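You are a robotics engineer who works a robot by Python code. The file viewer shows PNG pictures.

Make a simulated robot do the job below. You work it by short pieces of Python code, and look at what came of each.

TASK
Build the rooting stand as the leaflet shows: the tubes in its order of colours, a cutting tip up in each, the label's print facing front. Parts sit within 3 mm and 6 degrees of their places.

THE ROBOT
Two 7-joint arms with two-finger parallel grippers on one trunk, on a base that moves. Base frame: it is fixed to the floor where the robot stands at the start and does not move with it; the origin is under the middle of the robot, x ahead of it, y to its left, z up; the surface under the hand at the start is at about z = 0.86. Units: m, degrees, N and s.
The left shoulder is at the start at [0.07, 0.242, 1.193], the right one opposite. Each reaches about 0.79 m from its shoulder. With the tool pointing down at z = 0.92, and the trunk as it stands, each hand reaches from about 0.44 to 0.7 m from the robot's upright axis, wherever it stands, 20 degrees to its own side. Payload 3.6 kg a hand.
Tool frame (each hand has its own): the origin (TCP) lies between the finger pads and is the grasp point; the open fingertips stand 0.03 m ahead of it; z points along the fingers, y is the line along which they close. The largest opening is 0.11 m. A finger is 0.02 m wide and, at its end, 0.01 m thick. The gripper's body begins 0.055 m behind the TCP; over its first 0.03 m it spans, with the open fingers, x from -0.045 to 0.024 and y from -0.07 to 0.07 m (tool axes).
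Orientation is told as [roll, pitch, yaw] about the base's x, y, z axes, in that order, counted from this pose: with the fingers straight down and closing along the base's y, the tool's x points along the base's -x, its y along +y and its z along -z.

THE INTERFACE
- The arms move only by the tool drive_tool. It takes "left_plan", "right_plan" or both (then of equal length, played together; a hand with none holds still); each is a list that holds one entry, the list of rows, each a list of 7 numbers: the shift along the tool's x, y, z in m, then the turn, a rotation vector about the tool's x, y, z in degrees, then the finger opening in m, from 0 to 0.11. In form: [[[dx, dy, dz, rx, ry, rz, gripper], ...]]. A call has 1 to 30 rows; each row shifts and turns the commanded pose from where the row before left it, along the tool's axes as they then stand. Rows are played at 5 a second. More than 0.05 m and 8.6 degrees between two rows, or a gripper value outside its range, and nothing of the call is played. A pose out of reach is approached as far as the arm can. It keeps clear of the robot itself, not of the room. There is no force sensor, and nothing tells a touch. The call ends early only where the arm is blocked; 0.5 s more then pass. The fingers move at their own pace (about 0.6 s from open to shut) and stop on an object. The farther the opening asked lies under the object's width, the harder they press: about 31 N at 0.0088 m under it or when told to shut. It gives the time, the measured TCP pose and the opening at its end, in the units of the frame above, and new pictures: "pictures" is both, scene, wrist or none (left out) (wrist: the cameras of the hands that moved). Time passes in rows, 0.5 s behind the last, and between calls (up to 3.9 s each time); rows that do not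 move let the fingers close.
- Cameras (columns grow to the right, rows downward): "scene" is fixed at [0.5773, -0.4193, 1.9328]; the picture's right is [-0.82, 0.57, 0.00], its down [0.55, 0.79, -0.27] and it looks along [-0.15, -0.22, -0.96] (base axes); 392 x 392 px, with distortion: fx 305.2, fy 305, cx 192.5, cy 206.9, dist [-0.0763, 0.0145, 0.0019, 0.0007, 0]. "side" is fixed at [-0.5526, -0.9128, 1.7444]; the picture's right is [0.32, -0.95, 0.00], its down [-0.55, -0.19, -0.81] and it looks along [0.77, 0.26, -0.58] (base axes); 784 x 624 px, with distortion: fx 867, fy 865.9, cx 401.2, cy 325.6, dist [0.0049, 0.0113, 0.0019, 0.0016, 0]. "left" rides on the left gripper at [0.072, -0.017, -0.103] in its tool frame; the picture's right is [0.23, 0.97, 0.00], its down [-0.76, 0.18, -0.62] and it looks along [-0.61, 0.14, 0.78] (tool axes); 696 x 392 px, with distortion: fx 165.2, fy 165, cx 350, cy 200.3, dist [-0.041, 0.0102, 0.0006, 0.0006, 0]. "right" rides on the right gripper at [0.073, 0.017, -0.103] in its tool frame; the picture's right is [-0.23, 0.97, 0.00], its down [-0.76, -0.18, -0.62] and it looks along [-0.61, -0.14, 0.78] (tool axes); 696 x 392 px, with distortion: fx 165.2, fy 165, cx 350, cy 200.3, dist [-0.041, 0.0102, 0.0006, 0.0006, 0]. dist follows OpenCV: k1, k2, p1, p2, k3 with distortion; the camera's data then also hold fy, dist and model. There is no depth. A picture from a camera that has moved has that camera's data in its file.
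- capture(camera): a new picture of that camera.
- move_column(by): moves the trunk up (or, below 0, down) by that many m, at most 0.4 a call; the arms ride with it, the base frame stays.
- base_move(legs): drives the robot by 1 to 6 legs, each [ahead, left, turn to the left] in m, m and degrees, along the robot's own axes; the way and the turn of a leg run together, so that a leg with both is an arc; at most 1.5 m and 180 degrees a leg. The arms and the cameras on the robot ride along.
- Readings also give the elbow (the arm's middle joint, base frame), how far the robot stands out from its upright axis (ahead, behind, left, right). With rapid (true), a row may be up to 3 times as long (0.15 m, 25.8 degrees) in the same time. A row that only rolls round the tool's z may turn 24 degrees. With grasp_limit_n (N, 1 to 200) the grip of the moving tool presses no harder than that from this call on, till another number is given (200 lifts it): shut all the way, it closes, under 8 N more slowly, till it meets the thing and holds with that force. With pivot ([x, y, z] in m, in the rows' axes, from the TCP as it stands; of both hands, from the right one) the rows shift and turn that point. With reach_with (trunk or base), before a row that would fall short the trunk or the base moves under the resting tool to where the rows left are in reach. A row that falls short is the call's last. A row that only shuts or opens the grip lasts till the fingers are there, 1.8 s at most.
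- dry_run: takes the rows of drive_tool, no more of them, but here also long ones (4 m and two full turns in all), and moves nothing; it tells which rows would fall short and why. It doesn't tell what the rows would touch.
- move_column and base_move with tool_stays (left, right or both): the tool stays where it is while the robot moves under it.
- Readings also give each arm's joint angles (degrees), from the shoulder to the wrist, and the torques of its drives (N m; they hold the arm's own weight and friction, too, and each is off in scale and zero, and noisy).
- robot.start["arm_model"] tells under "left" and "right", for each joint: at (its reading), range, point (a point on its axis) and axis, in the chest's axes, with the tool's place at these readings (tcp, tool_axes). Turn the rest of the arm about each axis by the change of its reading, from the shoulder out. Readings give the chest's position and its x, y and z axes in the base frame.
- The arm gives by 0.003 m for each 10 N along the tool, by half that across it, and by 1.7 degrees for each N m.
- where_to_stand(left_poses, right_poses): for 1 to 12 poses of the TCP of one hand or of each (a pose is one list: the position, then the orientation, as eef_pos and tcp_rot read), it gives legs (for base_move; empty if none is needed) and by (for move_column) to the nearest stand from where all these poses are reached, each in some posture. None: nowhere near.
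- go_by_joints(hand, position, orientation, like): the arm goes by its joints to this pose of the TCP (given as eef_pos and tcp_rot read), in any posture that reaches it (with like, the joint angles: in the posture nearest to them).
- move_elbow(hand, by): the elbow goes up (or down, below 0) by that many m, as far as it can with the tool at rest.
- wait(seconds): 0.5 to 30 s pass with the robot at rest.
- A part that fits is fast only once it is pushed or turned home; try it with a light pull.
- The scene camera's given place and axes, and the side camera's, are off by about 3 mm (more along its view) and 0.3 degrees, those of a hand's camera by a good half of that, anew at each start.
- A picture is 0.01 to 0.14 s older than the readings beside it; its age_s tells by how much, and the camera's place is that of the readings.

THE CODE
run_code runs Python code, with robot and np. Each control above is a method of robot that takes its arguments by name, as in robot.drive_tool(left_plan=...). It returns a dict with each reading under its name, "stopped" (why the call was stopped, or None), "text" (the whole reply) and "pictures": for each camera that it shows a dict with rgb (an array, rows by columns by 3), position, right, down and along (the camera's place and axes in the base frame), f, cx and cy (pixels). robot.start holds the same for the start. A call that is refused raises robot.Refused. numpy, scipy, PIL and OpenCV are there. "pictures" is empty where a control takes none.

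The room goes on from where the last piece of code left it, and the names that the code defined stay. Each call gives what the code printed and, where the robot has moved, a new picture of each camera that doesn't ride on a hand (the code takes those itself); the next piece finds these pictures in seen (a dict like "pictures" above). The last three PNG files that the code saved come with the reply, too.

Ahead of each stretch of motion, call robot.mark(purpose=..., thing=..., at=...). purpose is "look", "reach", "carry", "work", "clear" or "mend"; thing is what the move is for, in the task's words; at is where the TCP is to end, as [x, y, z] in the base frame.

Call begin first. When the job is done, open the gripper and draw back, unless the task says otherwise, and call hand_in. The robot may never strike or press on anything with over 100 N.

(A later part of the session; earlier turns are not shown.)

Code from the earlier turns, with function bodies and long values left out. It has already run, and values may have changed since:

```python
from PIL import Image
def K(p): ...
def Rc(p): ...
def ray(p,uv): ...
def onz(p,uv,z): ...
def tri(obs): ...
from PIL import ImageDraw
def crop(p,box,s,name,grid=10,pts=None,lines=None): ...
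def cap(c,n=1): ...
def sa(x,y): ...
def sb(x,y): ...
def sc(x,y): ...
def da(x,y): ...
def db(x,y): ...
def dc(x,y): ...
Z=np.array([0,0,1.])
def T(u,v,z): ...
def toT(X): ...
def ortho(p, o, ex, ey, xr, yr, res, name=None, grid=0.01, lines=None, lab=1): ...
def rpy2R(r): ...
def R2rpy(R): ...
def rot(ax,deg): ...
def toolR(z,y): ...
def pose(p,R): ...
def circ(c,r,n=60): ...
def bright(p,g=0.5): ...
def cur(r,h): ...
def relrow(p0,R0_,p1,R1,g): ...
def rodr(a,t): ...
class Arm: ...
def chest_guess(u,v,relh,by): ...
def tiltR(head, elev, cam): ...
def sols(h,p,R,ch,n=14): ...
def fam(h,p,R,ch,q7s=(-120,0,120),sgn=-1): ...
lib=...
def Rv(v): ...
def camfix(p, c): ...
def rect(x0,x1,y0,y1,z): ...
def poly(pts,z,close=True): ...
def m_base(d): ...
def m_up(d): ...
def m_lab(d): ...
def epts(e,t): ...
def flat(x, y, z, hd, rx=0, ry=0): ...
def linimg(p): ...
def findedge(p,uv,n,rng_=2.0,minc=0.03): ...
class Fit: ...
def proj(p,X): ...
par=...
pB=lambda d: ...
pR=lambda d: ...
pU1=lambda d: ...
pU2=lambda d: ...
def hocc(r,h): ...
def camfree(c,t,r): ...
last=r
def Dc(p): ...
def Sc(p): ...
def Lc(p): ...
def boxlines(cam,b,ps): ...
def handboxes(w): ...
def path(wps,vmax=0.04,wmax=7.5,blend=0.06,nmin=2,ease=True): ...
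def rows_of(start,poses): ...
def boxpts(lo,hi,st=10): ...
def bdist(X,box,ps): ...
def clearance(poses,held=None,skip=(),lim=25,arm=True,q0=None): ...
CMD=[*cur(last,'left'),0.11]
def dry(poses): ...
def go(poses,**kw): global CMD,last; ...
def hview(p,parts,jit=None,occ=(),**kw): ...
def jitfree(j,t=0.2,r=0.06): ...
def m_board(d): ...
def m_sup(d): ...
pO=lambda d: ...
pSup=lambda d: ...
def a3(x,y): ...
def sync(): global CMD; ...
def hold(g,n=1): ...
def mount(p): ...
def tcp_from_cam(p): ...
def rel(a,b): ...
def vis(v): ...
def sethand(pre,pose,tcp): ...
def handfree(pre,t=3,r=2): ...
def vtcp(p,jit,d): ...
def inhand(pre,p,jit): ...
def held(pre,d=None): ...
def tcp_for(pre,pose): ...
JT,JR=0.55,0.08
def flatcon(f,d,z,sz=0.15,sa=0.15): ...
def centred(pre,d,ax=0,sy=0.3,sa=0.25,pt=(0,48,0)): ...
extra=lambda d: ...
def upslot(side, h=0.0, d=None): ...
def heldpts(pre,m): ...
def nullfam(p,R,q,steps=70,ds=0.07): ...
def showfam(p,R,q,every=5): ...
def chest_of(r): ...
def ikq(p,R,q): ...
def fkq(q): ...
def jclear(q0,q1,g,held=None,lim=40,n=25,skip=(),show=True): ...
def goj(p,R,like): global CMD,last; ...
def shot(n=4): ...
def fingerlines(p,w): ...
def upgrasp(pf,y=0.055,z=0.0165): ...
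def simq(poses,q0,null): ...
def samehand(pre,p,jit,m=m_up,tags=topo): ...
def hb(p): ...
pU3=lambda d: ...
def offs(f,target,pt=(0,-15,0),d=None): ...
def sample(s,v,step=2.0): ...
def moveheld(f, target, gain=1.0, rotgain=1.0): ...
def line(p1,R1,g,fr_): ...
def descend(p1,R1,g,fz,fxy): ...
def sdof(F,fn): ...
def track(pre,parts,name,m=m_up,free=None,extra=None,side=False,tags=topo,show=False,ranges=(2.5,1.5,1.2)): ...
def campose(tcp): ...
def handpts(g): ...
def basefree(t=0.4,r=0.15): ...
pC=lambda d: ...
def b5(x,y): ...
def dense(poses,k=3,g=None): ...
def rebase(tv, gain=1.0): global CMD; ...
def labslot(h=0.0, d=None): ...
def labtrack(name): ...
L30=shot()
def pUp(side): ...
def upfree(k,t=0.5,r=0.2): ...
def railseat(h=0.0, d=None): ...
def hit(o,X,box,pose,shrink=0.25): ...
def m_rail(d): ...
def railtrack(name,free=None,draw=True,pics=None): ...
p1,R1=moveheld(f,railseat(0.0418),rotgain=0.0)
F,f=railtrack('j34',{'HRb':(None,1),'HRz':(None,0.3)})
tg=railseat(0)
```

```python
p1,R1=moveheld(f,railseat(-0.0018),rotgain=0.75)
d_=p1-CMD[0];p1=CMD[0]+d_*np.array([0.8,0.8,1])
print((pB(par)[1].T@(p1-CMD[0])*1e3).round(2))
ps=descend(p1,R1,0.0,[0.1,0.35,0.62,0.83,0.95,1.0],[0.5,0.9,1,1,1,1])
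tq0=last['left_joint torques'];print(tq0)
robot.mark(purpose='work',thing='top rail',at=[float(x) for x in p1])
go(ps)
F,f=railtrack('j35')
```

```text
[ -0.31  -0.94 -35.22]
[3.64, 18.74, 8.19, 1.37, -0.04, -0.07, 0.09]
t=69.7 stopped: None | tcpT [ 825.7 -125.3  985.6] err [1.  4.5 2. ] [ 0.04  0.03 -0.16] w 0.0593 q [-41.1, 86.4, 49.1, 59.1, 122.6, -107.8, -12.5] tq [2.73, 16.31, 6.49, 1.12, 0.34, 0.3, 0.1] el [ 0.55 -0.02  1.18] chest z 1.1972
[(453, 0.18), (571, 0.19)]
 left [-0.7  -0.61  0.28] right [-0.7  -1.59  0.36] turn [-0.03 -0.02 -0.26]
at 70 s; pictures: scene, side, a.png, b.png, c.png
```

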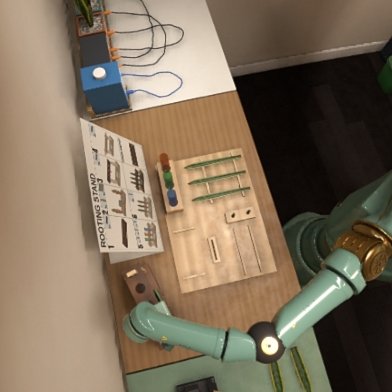

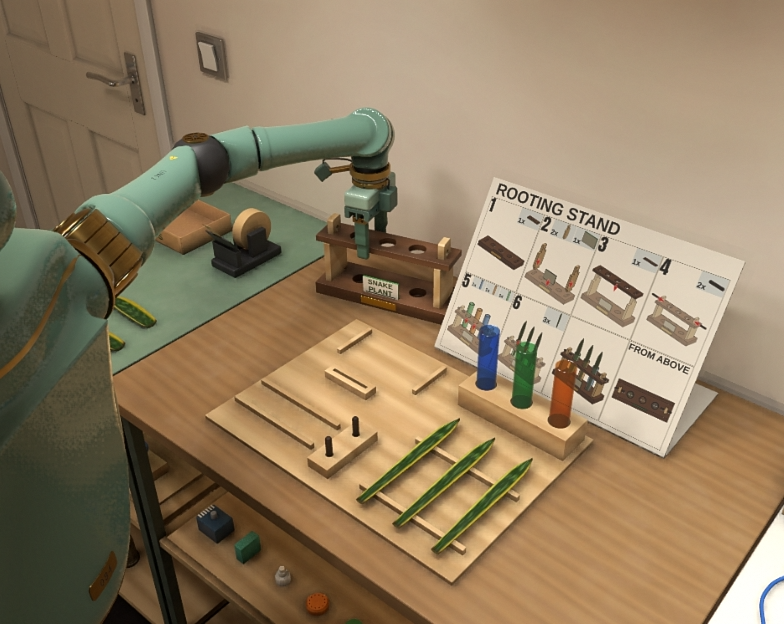

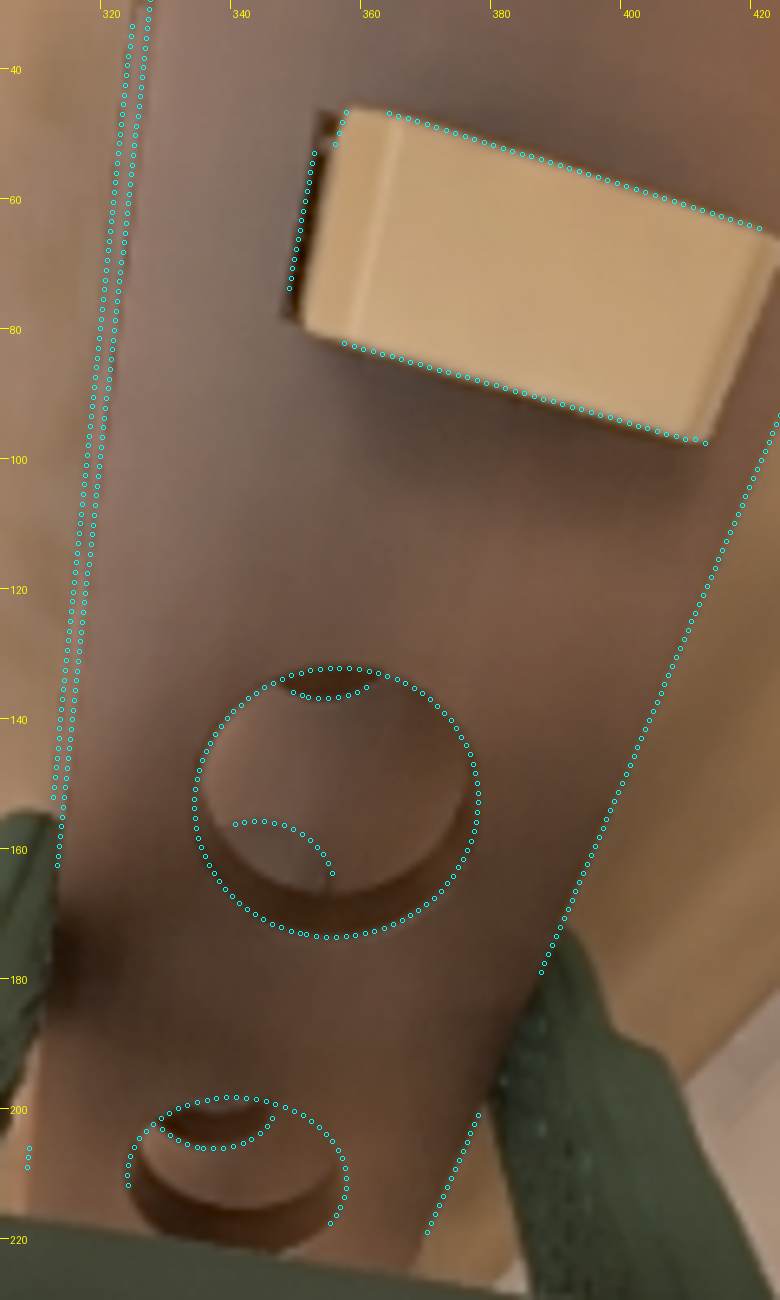

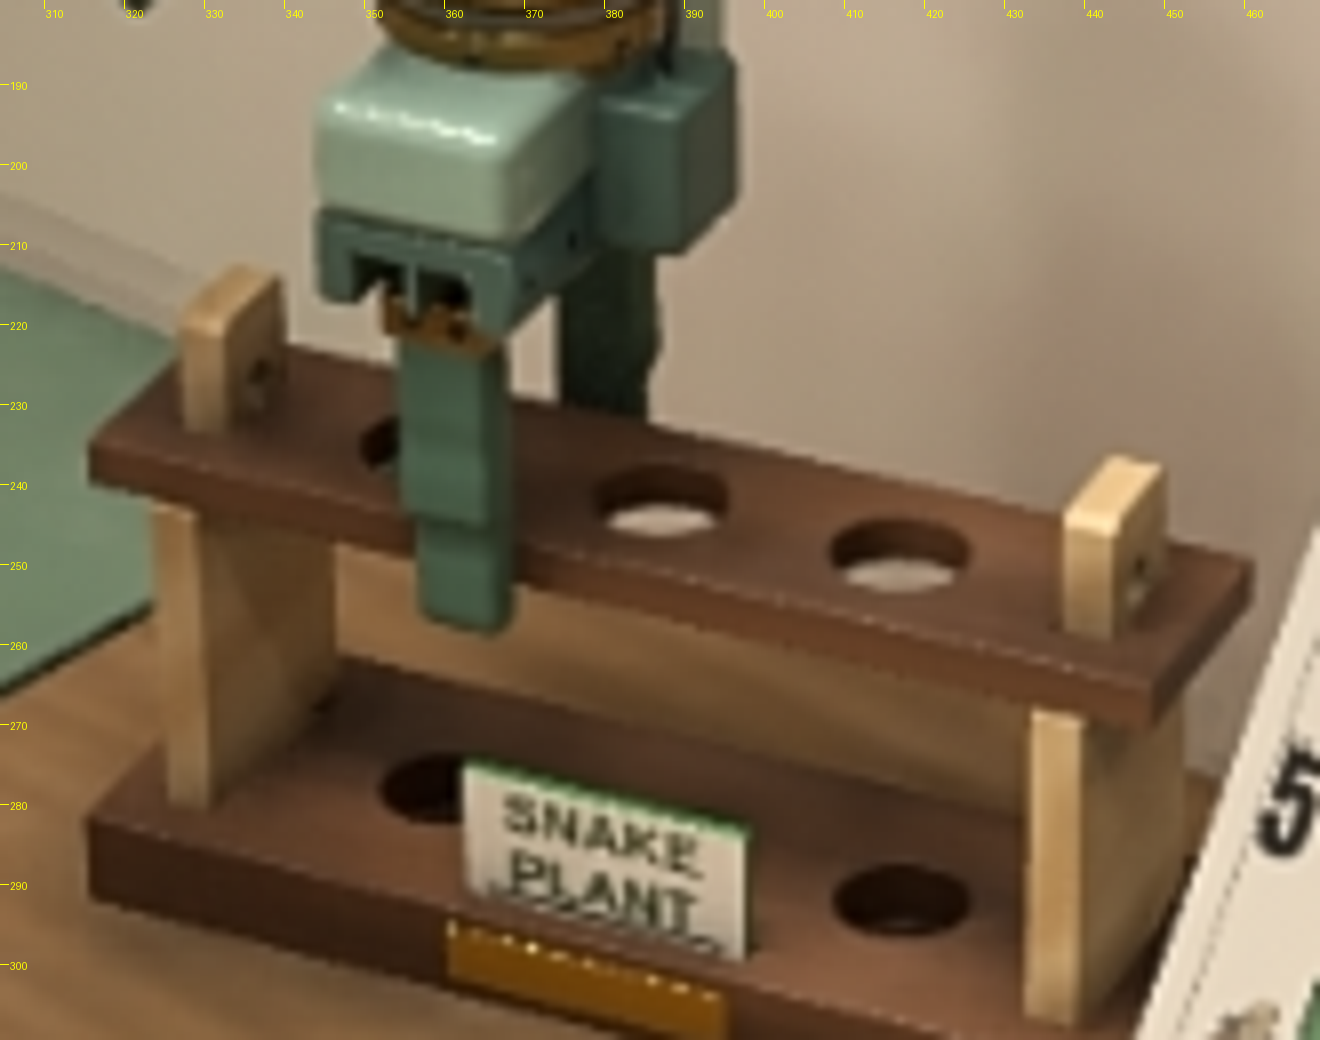

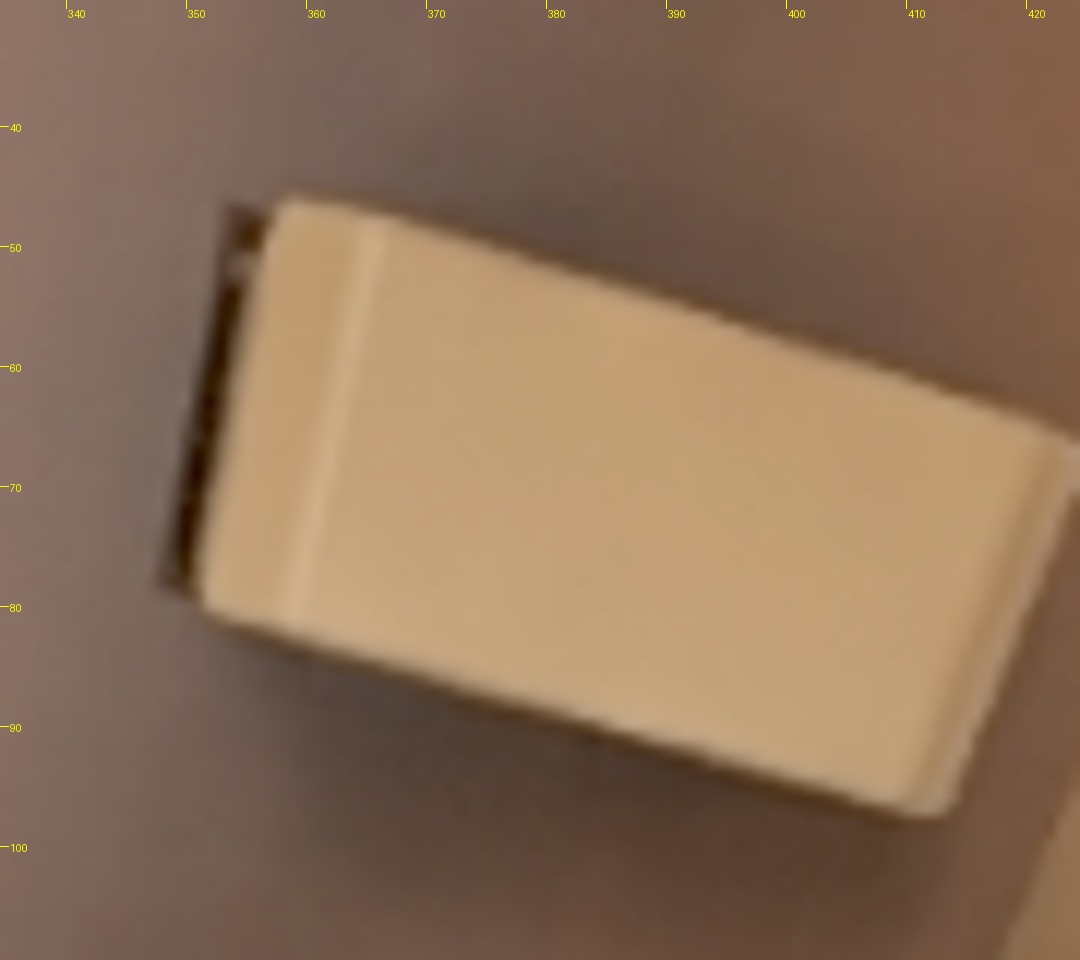

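```python
i=lib.find('class Fit');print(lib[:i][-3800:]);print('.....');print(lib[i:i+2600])
D35=cap('side',8)
crop(D35,(640,270,735,365),11,'a.png');crop(D35,(535,325,700,440),8,'b.png');crop(D35,(435,270,570,400),8,'c.png')
```

```text
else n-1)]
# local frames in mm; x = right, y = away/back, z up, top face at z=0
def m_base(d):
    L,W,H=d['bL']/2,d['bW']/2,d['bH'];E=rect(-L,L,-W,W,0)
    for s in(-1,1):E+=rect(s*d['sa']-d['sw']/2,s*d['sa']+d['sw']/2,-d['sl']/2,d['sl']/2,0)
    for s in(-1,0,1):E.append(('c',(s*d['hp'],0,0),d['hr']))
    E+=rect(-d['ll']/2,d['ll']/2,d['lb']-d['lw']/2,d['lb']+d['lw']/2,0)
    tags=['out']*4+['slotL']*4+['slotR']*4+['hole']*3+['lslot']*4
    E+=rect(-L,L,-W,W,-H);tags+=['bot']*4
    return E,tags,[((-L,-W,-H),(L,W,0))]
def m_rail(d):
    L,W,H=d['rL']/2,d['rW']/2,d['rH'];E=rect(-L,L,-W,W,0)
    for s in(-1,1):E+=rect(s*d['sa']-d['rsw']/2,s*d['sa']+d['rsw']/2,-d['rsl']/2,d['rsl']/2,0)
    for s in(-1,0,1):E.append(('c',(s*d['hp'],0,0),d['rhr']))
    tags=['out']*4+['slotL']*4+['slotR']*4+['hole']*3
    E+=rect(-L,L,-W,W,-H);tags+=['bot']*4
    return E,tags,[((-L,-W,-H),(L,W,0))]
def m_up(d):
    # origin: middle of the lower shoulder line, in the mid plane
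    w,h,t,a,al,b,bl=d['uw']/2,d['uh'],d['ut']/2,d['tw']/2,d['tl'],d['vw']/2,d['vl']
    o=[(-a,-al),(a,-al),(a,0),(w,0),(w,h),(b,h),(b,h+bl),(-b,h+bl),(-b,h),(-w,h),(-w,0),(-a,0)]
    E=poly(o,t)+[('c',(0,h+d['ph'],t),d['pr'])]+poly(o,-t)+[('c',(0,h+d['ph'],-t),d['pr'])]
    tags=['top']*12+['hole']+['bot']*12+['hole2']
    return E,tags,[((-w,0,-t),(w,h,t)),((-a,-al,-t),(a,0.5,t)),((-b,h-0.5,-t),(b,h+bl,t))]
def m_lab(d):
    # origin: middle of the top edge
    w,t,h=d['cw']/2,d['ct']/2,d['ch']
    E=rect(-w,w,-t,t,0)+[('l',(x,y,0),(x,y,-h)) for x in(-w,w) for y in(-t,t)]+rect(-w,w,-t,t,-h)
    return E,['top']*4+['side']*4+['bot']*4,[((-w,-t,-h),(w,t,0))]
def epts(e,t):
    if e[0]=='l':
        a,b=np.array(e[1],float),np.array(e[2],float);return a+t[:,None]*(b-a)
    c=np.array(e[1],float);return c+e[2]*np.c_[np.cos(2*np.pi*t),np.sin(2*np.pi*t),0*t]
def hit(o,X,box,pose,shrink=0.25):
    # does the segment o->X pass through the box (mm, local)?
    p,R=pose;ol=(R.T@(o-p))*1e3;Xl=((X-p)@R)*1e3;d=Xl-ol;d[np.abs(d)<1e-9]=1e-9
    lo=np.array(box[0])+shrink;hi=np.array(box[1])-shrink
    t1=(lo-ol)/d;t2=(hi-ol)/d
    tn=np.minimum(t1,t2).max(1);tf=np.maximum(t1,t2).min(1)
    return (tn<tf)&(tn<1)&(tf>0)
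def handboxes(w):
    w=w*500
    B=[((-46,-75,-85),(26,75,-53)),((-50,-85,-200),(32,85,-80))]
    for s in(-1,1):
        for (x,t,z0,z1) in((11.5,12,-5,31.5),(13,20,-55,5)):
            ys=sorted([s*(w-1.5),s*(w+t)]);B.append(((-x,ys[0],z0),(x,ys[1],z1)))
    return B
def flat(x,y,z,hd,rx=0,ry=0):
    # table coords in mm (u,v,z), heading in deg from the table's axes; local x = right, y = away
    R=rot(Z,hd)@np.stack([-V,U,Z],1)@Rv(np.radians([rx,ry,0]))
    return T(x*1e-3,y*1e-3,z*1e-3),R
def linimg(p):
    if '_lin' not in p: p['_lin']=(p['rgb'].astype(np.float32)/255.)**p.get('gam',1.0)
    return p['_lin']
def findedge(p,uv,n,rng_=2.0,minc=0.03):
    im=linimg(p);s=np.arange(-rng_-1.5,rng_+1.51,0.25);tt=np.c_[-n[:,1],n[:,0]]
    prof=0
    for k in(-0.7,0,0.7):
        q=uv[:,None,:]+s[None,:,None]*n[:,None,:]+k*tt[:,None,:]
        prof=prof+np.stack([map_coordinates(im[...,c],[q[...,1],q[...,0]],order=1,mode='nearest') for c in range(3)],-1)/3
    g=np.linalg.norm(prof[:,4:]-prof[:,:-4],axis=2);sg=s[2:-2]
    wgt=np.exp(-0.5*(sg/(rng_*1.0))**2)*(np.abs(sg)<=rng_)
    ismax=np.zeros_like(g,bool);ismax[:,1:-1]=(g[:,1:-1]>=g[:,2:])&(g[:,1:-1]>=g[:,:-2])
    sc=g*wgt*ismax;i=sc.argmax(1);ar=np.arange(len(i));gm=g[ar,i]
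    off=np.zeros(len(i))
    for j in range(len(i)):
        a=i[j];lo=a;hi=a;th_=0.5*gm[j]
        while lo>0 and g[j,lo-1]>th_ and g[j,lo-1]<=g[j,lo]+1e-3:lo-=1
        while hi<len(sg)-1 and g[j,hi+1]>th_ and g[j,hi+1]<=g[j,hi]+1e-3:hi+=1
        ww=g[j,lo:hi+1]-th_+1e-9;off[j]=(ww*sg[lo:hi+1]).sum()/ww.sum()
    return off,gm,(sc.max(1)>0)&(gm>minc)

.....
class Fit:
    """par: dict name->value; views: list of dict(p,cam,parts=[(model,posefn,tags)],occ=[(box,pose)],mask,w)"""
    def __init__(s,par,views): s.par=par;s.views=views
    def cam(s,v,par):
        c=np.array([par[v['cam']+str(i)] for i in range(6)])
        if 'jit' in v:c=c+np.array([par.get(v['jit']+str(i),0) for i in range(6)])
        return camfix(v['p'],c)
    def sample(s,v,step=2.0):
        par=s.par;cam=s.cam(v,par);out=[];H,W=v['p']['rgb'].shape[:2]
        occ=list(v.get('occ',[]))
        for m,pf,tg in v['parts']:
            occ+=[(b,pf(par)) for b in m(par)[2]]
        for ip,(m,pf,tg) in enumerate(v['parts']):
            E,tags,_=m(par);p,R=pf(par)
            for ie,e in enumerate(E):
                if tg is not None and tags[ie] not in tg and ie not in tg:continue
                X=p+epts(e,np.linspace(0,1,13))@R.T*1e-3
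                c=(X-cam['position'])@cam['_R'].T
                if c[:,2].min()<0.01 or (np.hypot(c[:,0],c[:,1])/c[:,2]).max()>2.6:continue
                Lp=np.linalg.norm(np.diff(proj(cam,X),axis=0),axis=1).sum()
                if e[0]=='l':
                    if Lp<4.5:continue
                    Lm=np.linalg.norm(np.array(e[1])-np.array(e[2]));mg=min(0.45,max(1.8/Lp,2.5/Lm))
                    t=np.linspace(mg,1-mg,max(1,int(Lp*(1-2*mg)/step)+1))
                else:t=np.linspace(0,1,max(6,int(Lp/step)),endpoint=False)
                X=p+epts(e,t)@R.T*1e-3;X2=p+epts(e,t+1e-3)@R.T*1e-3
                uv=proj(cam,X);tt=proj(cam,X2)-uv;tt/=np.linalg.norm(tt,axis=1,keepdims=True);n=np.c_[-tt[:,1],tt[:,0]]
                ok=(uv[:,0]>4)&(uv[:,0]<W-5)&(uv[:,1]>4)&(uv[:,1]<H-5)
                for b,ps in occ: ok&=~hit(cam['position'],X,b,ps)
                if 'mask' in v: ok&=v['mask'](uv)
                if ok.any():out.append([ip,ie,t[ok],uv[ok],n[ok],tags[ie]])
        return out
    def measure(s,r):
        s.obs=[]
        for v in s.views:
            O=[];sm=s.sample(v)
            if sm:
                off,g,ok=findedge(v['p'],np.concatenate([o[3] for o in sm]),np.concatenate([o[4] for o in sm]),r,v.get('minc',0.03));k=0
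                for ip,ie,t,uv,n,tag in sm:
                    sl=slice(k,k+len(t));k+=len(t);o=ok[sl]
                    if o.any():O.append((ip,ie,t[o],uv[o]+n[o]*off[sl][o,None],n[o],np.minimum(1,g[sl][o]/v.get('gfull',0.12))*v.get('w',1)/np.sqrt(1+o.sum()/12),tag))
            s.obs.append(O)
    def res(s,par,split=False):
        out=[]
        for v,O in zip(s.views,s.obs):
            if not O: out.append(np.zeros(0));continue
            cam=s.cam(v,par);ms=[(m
at 70 s; pictures: a.png, b.png, c.png
```

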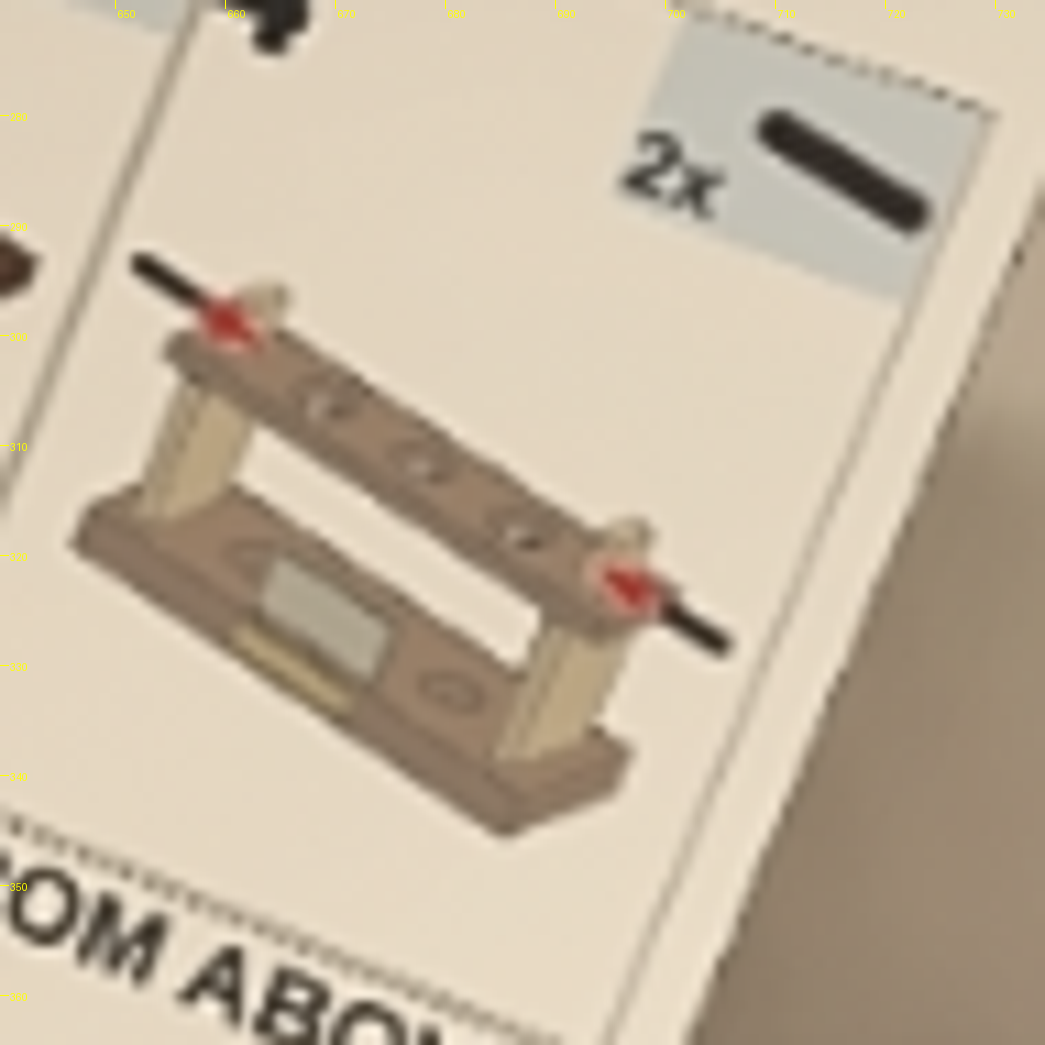

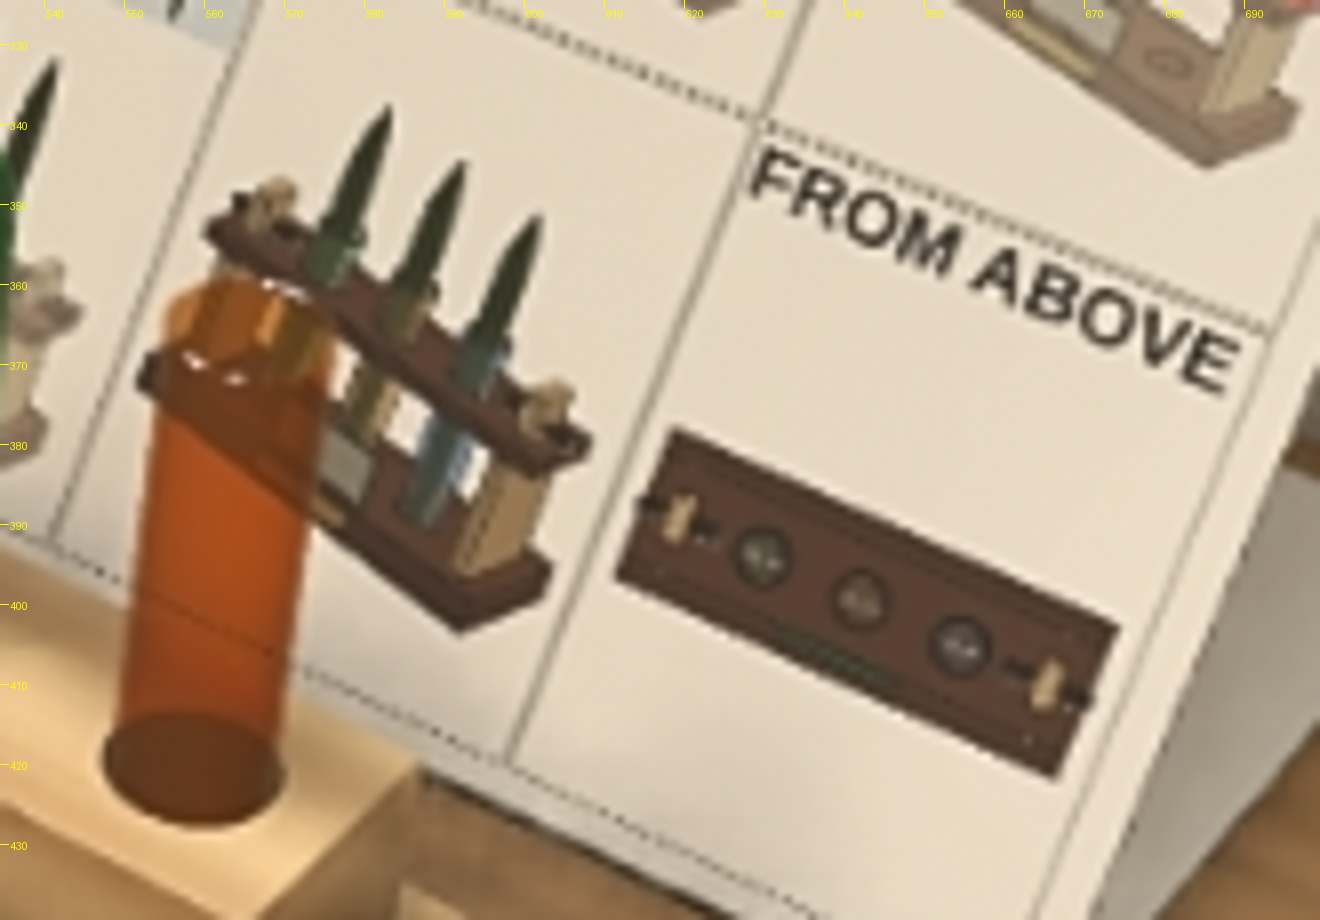

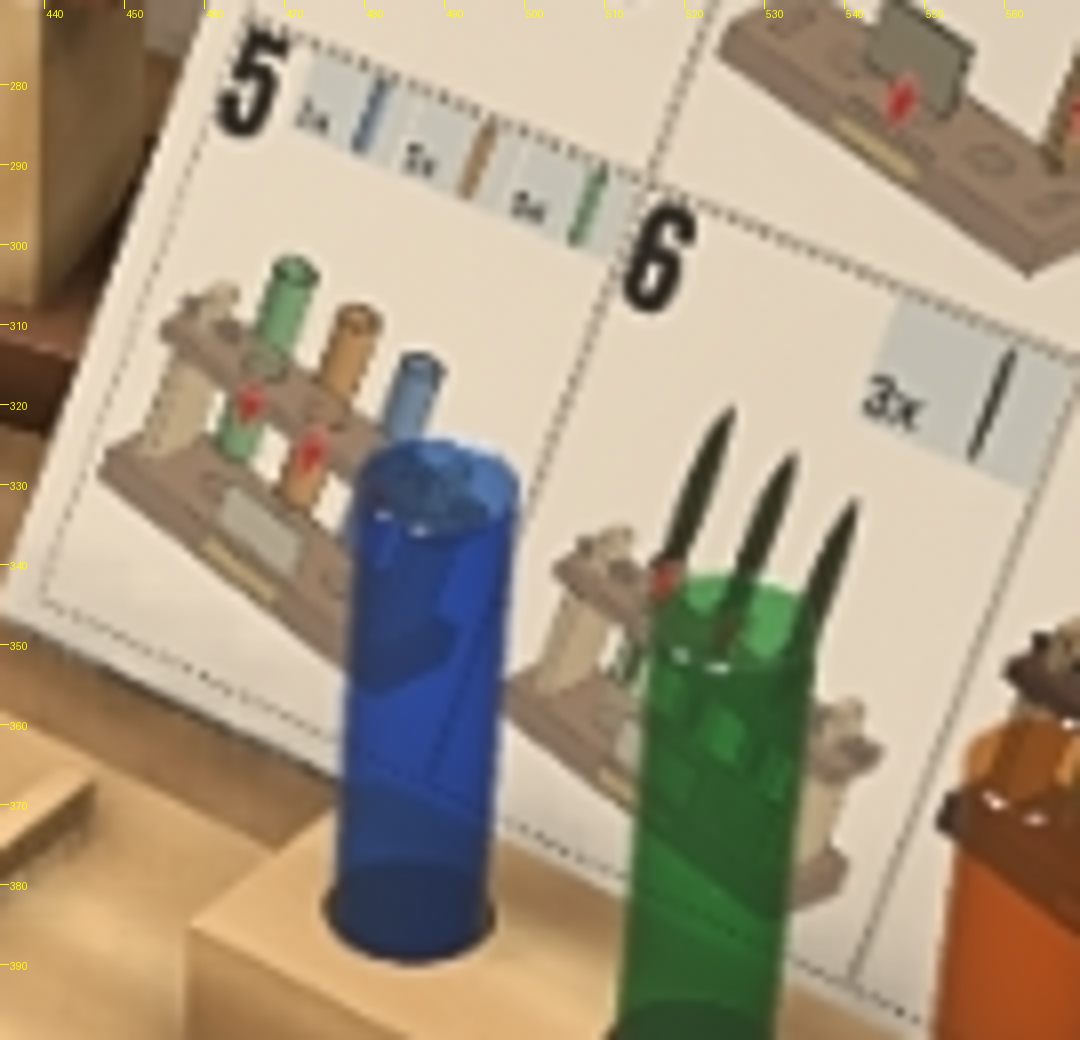

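```python
ims=[]
for nm in ['L2','L3','L4','L6','L7','L15','L16','L5','L8']:
    p=globals()[nm];c=Lc(p)
    for u in (0.4427,0.4976):
        X=T(u,-0.389,0.902);uv=proj(c,X[None])[0];dist=np.linalg.norm(X-c['position'])
        if 10<uv[0]<686 and 10<uv[1]<382:
            x0,y0=int(uv[0])-25,int(uv[1])-25
            I=Image.fromarray(bright(p,0.6)['rgb'] if isinstance(bright(p,0.6),dict) else bright(p,0.6)).crop((x0,y0,x0+50,y0+50)).resize((300,300),Image.BICUBIC)
            ImageDraw.Draw(I).text((3,3),'%s %.3f d=%.0f'%(nm,u,dist*1e3),fill=(255,255,0));ims.append(I)
W=Image.new('RGB',(1500,300*((len(ims)+4)//5)))
for i,I in enumerate(ims):W.paste(I,(300*(i%5),300*(i//5)))
W.save('a.png')
crop(D35,(300,405,385,485),12,'b.png')
crop(bright(L30,0.6),(230,120,470,260),6,'c.png',lines=fingerlines(L30,L30['w']))
```

```text
at 70 s; pictures: a.png, b.png, c.png
```

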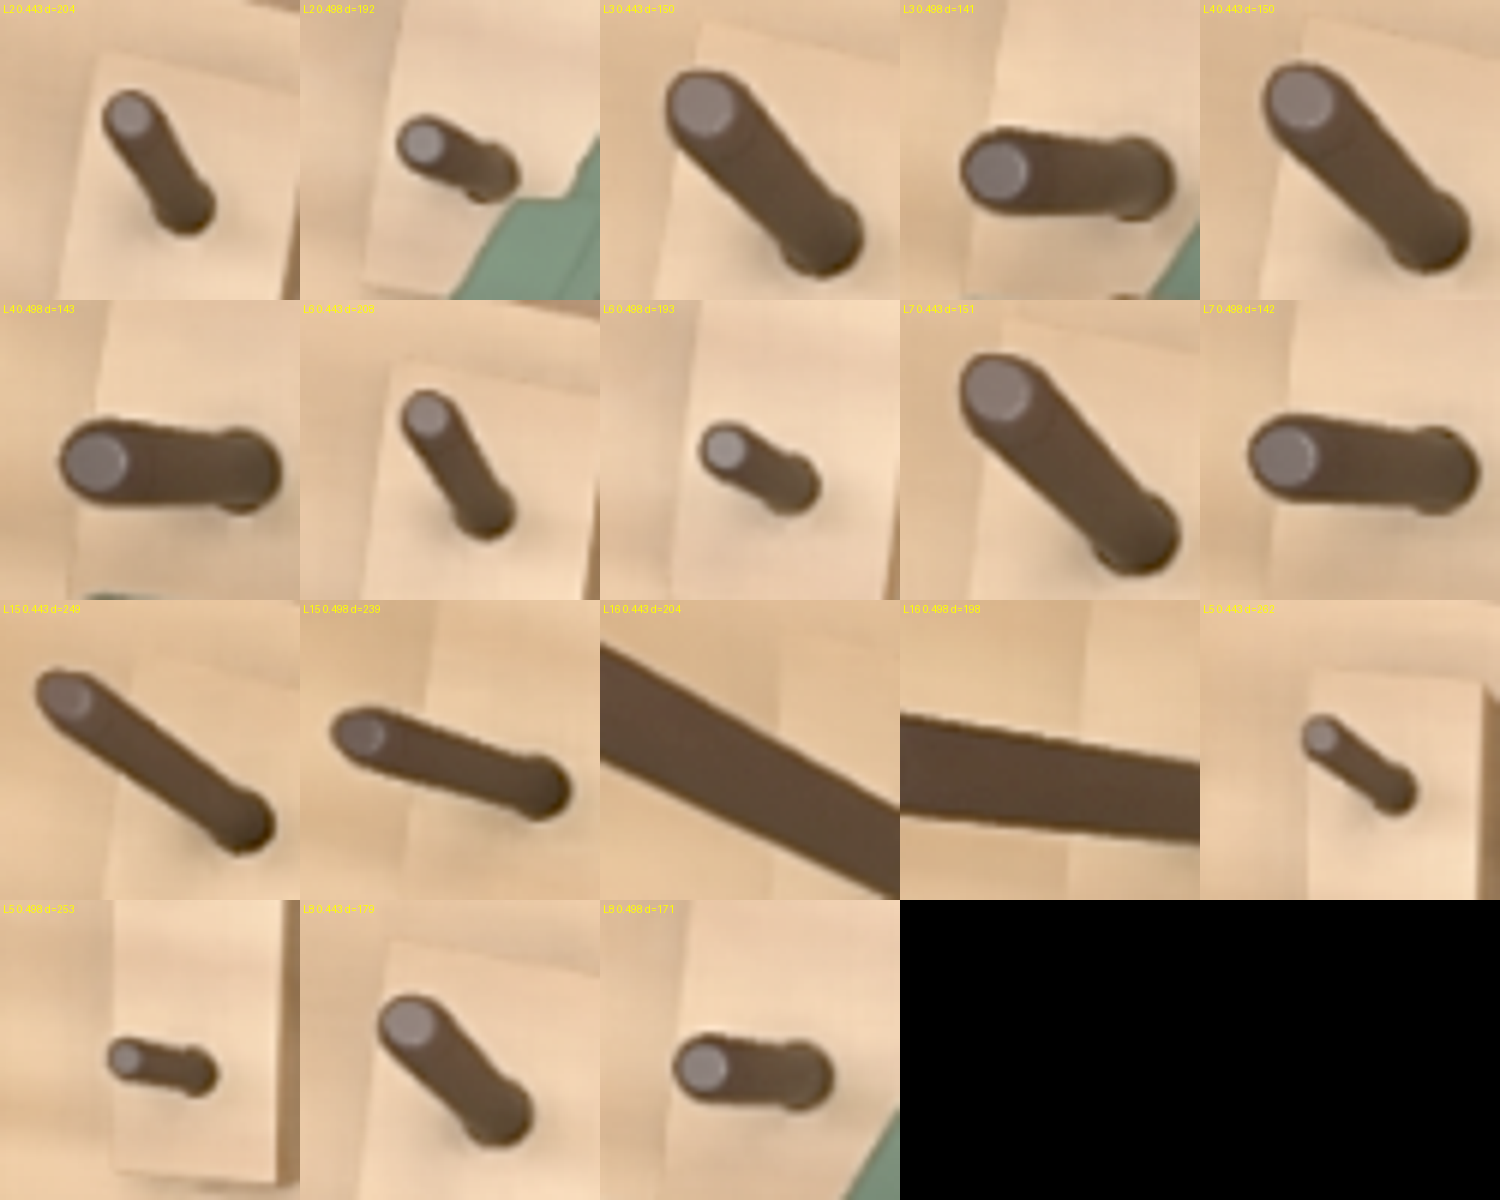

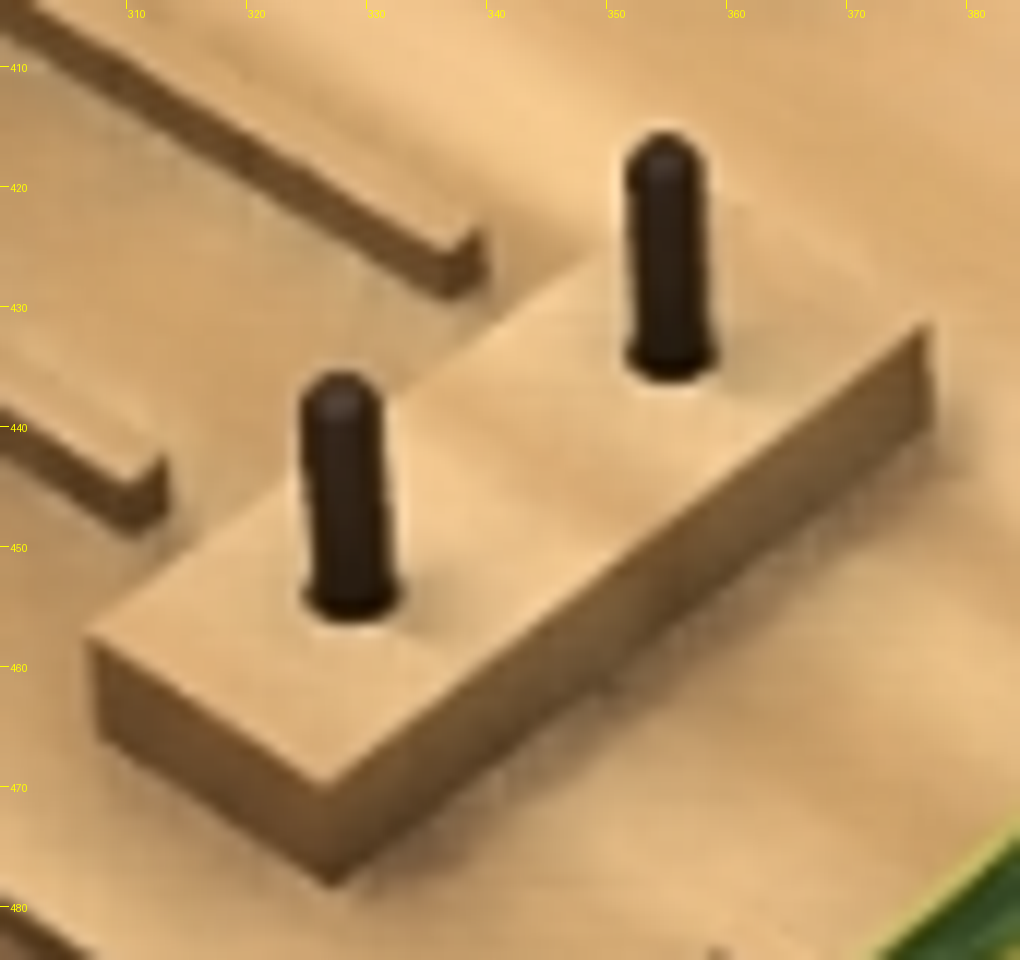

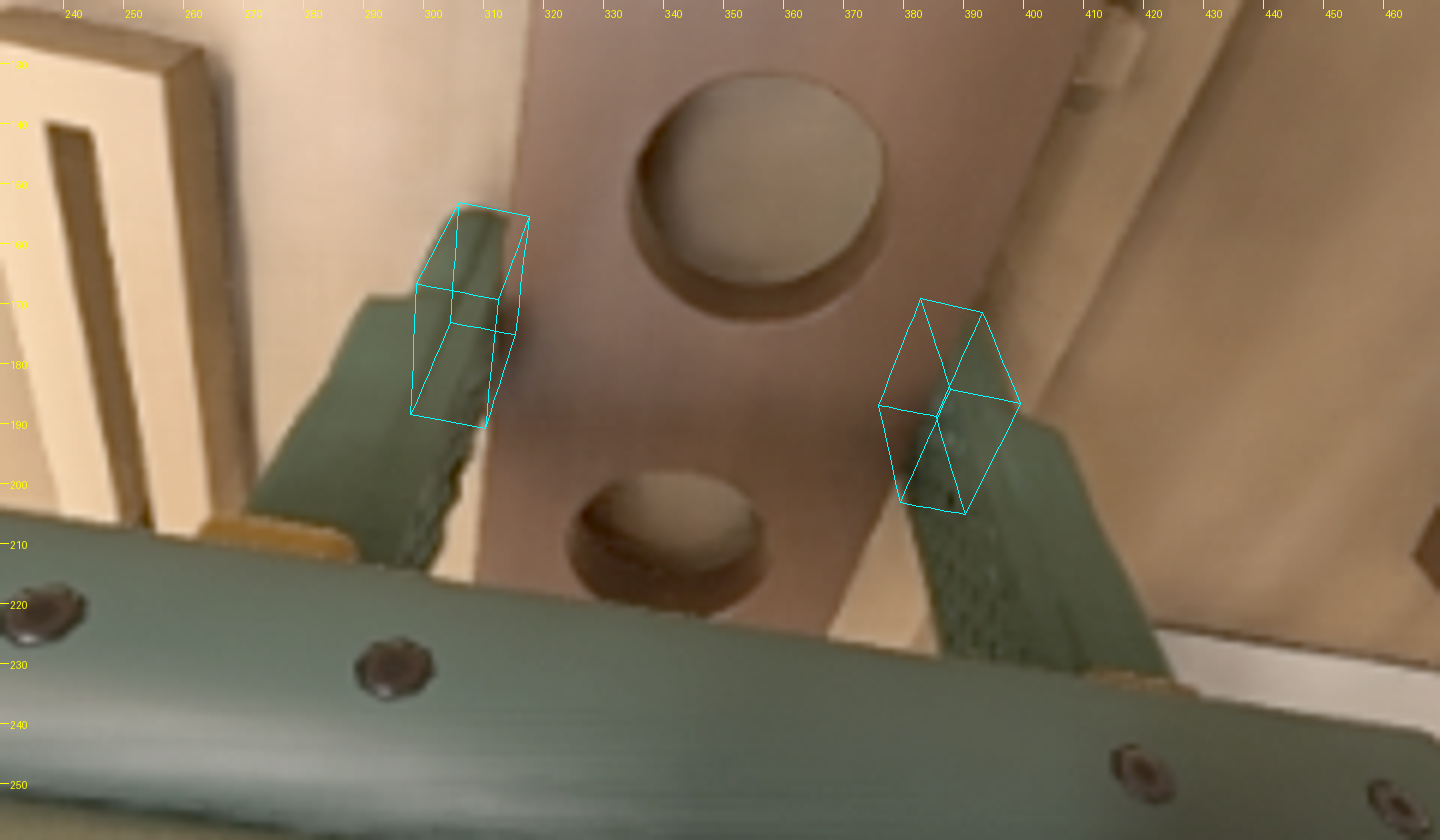

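```python
def silh(pf,campos,prof,tag='side'):
    # silhouette lines of a body of revolution about the local z; prof(d) -> [(z0,r0,z1,r1),...]
    def fn(d):
        p,R=pf(d);c=R.T@(campos-p)*1e3;rho=np.hypot(c[0],c[1]);a0=np.arctan2(c[1],c[0]);E=[]
        for z0,r0,z1,r1 in prof(d):
            rc=r0+(r1-r0)*(c[2]-z0)/(z1-z0);b=np.arccos(np.clip(rc/rho,-1,1))
            for s in(-1,1):
                a=a0+s*b;e=np.array([np.cos(a),np.sin(a)]);E.append(('l',(*(r0*e),z0),(*(r1*e),z1)))
        return E
    return fn
def cylboxes(r,z0,z1):
    return [((-r*a,-r*b,z0),(r*a,r*b,z1)) for a,b in((0.92,0.38),(0.7,0.7),(0.38,0.92))]
def m_peg(pf,campos,vis=(-30,None)):
    # origin: middle of the upper (held) end, z up
    def m(d):
        E=silh(pf,campos,lambda d:[(-d['gt'],d['gr'],vis[0],d['gr'])])(d)
        return E+[('c',(0,0,0),d['g0'])],['side']*2+['end'],cylboxes(d['gr']*0.9,-d['gL']+3,-d['gt'])
    return m
def m_pblock(d):
    E=[('c',(0,s*27.5,0),d['ghr']) for s in(-1,1)]+rect(-d['gbw']/2,d['gbw']/2,-d['gbl']/2,d['gbl']/2,0)
    return E,['hole']*2+['out']*4,[((-20,-53,-18),(20,53,-0.5))]
pG=lambda k:(lambda d:flat(d[k+'u'],d[k+'v'],d['Gz'],0,d[k+'a'],d[k+'b']))
pGB=lambda d:flat(d['GBu'],d['GBv'],d['GBz'],0)
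par.update(gr=4.3,g0=3,gt=5,gL=50,ghr=5.3,gbw=42,gbl=108,G1u=442.7,G1v=-389,G2u=497.6,G2v=-389,Gz=917.6,G1a=0,G1b=0,G2a=0,G2b=0,GBu=470.2,GBv=-389,GBz=885)
def pegparts(c): return [(m_peg(pG('G1'),c['position']),pG('G1'),None),(m_peg(pG('G2'),c['position']),pG('G2'),None),(m_pblock,pGB,['hole'])]
vsP=[];fr={}
for nm in ['L2','L3','L7','L15','L16','L5','L8']:
    p=globals()[nm];j='jp'+nm+'_';vsP.append(hview(p,pegparts(Lc(p)),j,minc=0.04));fr.update(jitfree(j,JT,JR))
vsP.append(dict(p=D35,cam='D',parts=pegparts(Dc(D35)),w=1.5))
S35=cap('scene',8);vsP.append(dict(p=S35,cam='S',parts=pegparts(Sc(S35)),w=0.5))
FP=Fit(par,vsP);fr.update({k:(None,3) for k in ['gr','g0','ghr','G1u','G1v','G2u','G2v','Gz','GBu','GBv','GBz']});fr.update({k:(0,1.5) for k in['G1a','G1b','G2a','G2b']})
FP.run(fr,ranges=(2.5,2,1.5,1.2),show=False)
print(' '.join('%s=%.2f(%.2f)'%(k,par[k],FP.sd[k]) for k in FP.names if not k.startswith('j')));print([(len(r),round(float(np.median(np.abs(r))),2)) for r in FP.res(par,True) if len(r)]);print(JT,JR)
def around(i,F_,X,hw,hh,sc,name,g=0.7):
    v=F_.views[i];uv=proj(F_.cam(v,par),np.array([X]))[0];F_.draw(i,(int(uv[0]-hw),int(uv[1]-hh),int(uv[0]+hw),int(uv[1]+hh)),sc,name,g=g)
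around(4,FP,T(0.47,-0.389,0.905),80,70,8,'a.png');around(1,FP,T(0.47,-0.389,0.905),45,60,10,'b.png');around(7,FP,T(0.47,-0.389,0.905),30,30,15,'c.png')
```

```text
gr=4.84(0.02) g0=3.44(0.03) ghr=5.91(0.03) G1u=443.74(0.14) G1v=-388.23(0.14) G2u=498.88(0.14) G2v=-388.43(0.14) Gz=917.16(0.18) GBu=471.36(0.14) GBv=-388.20(0.14) GBz=885.29(0.18) G1a=0.20(0.29) G1b=0.02(0.44) G2a=0.09(0.17) G2b=0.48(0.48)
[(55, 0.11), (91, 0.08), (101, 0.09), (91, 0.08), (211, 0.11), (52, 0.11), (79, 0.1), (47, 0.14), (16, 0.29)]
0.55 0.08
at 70 s; pictures: a.png, b.png, c.png
```

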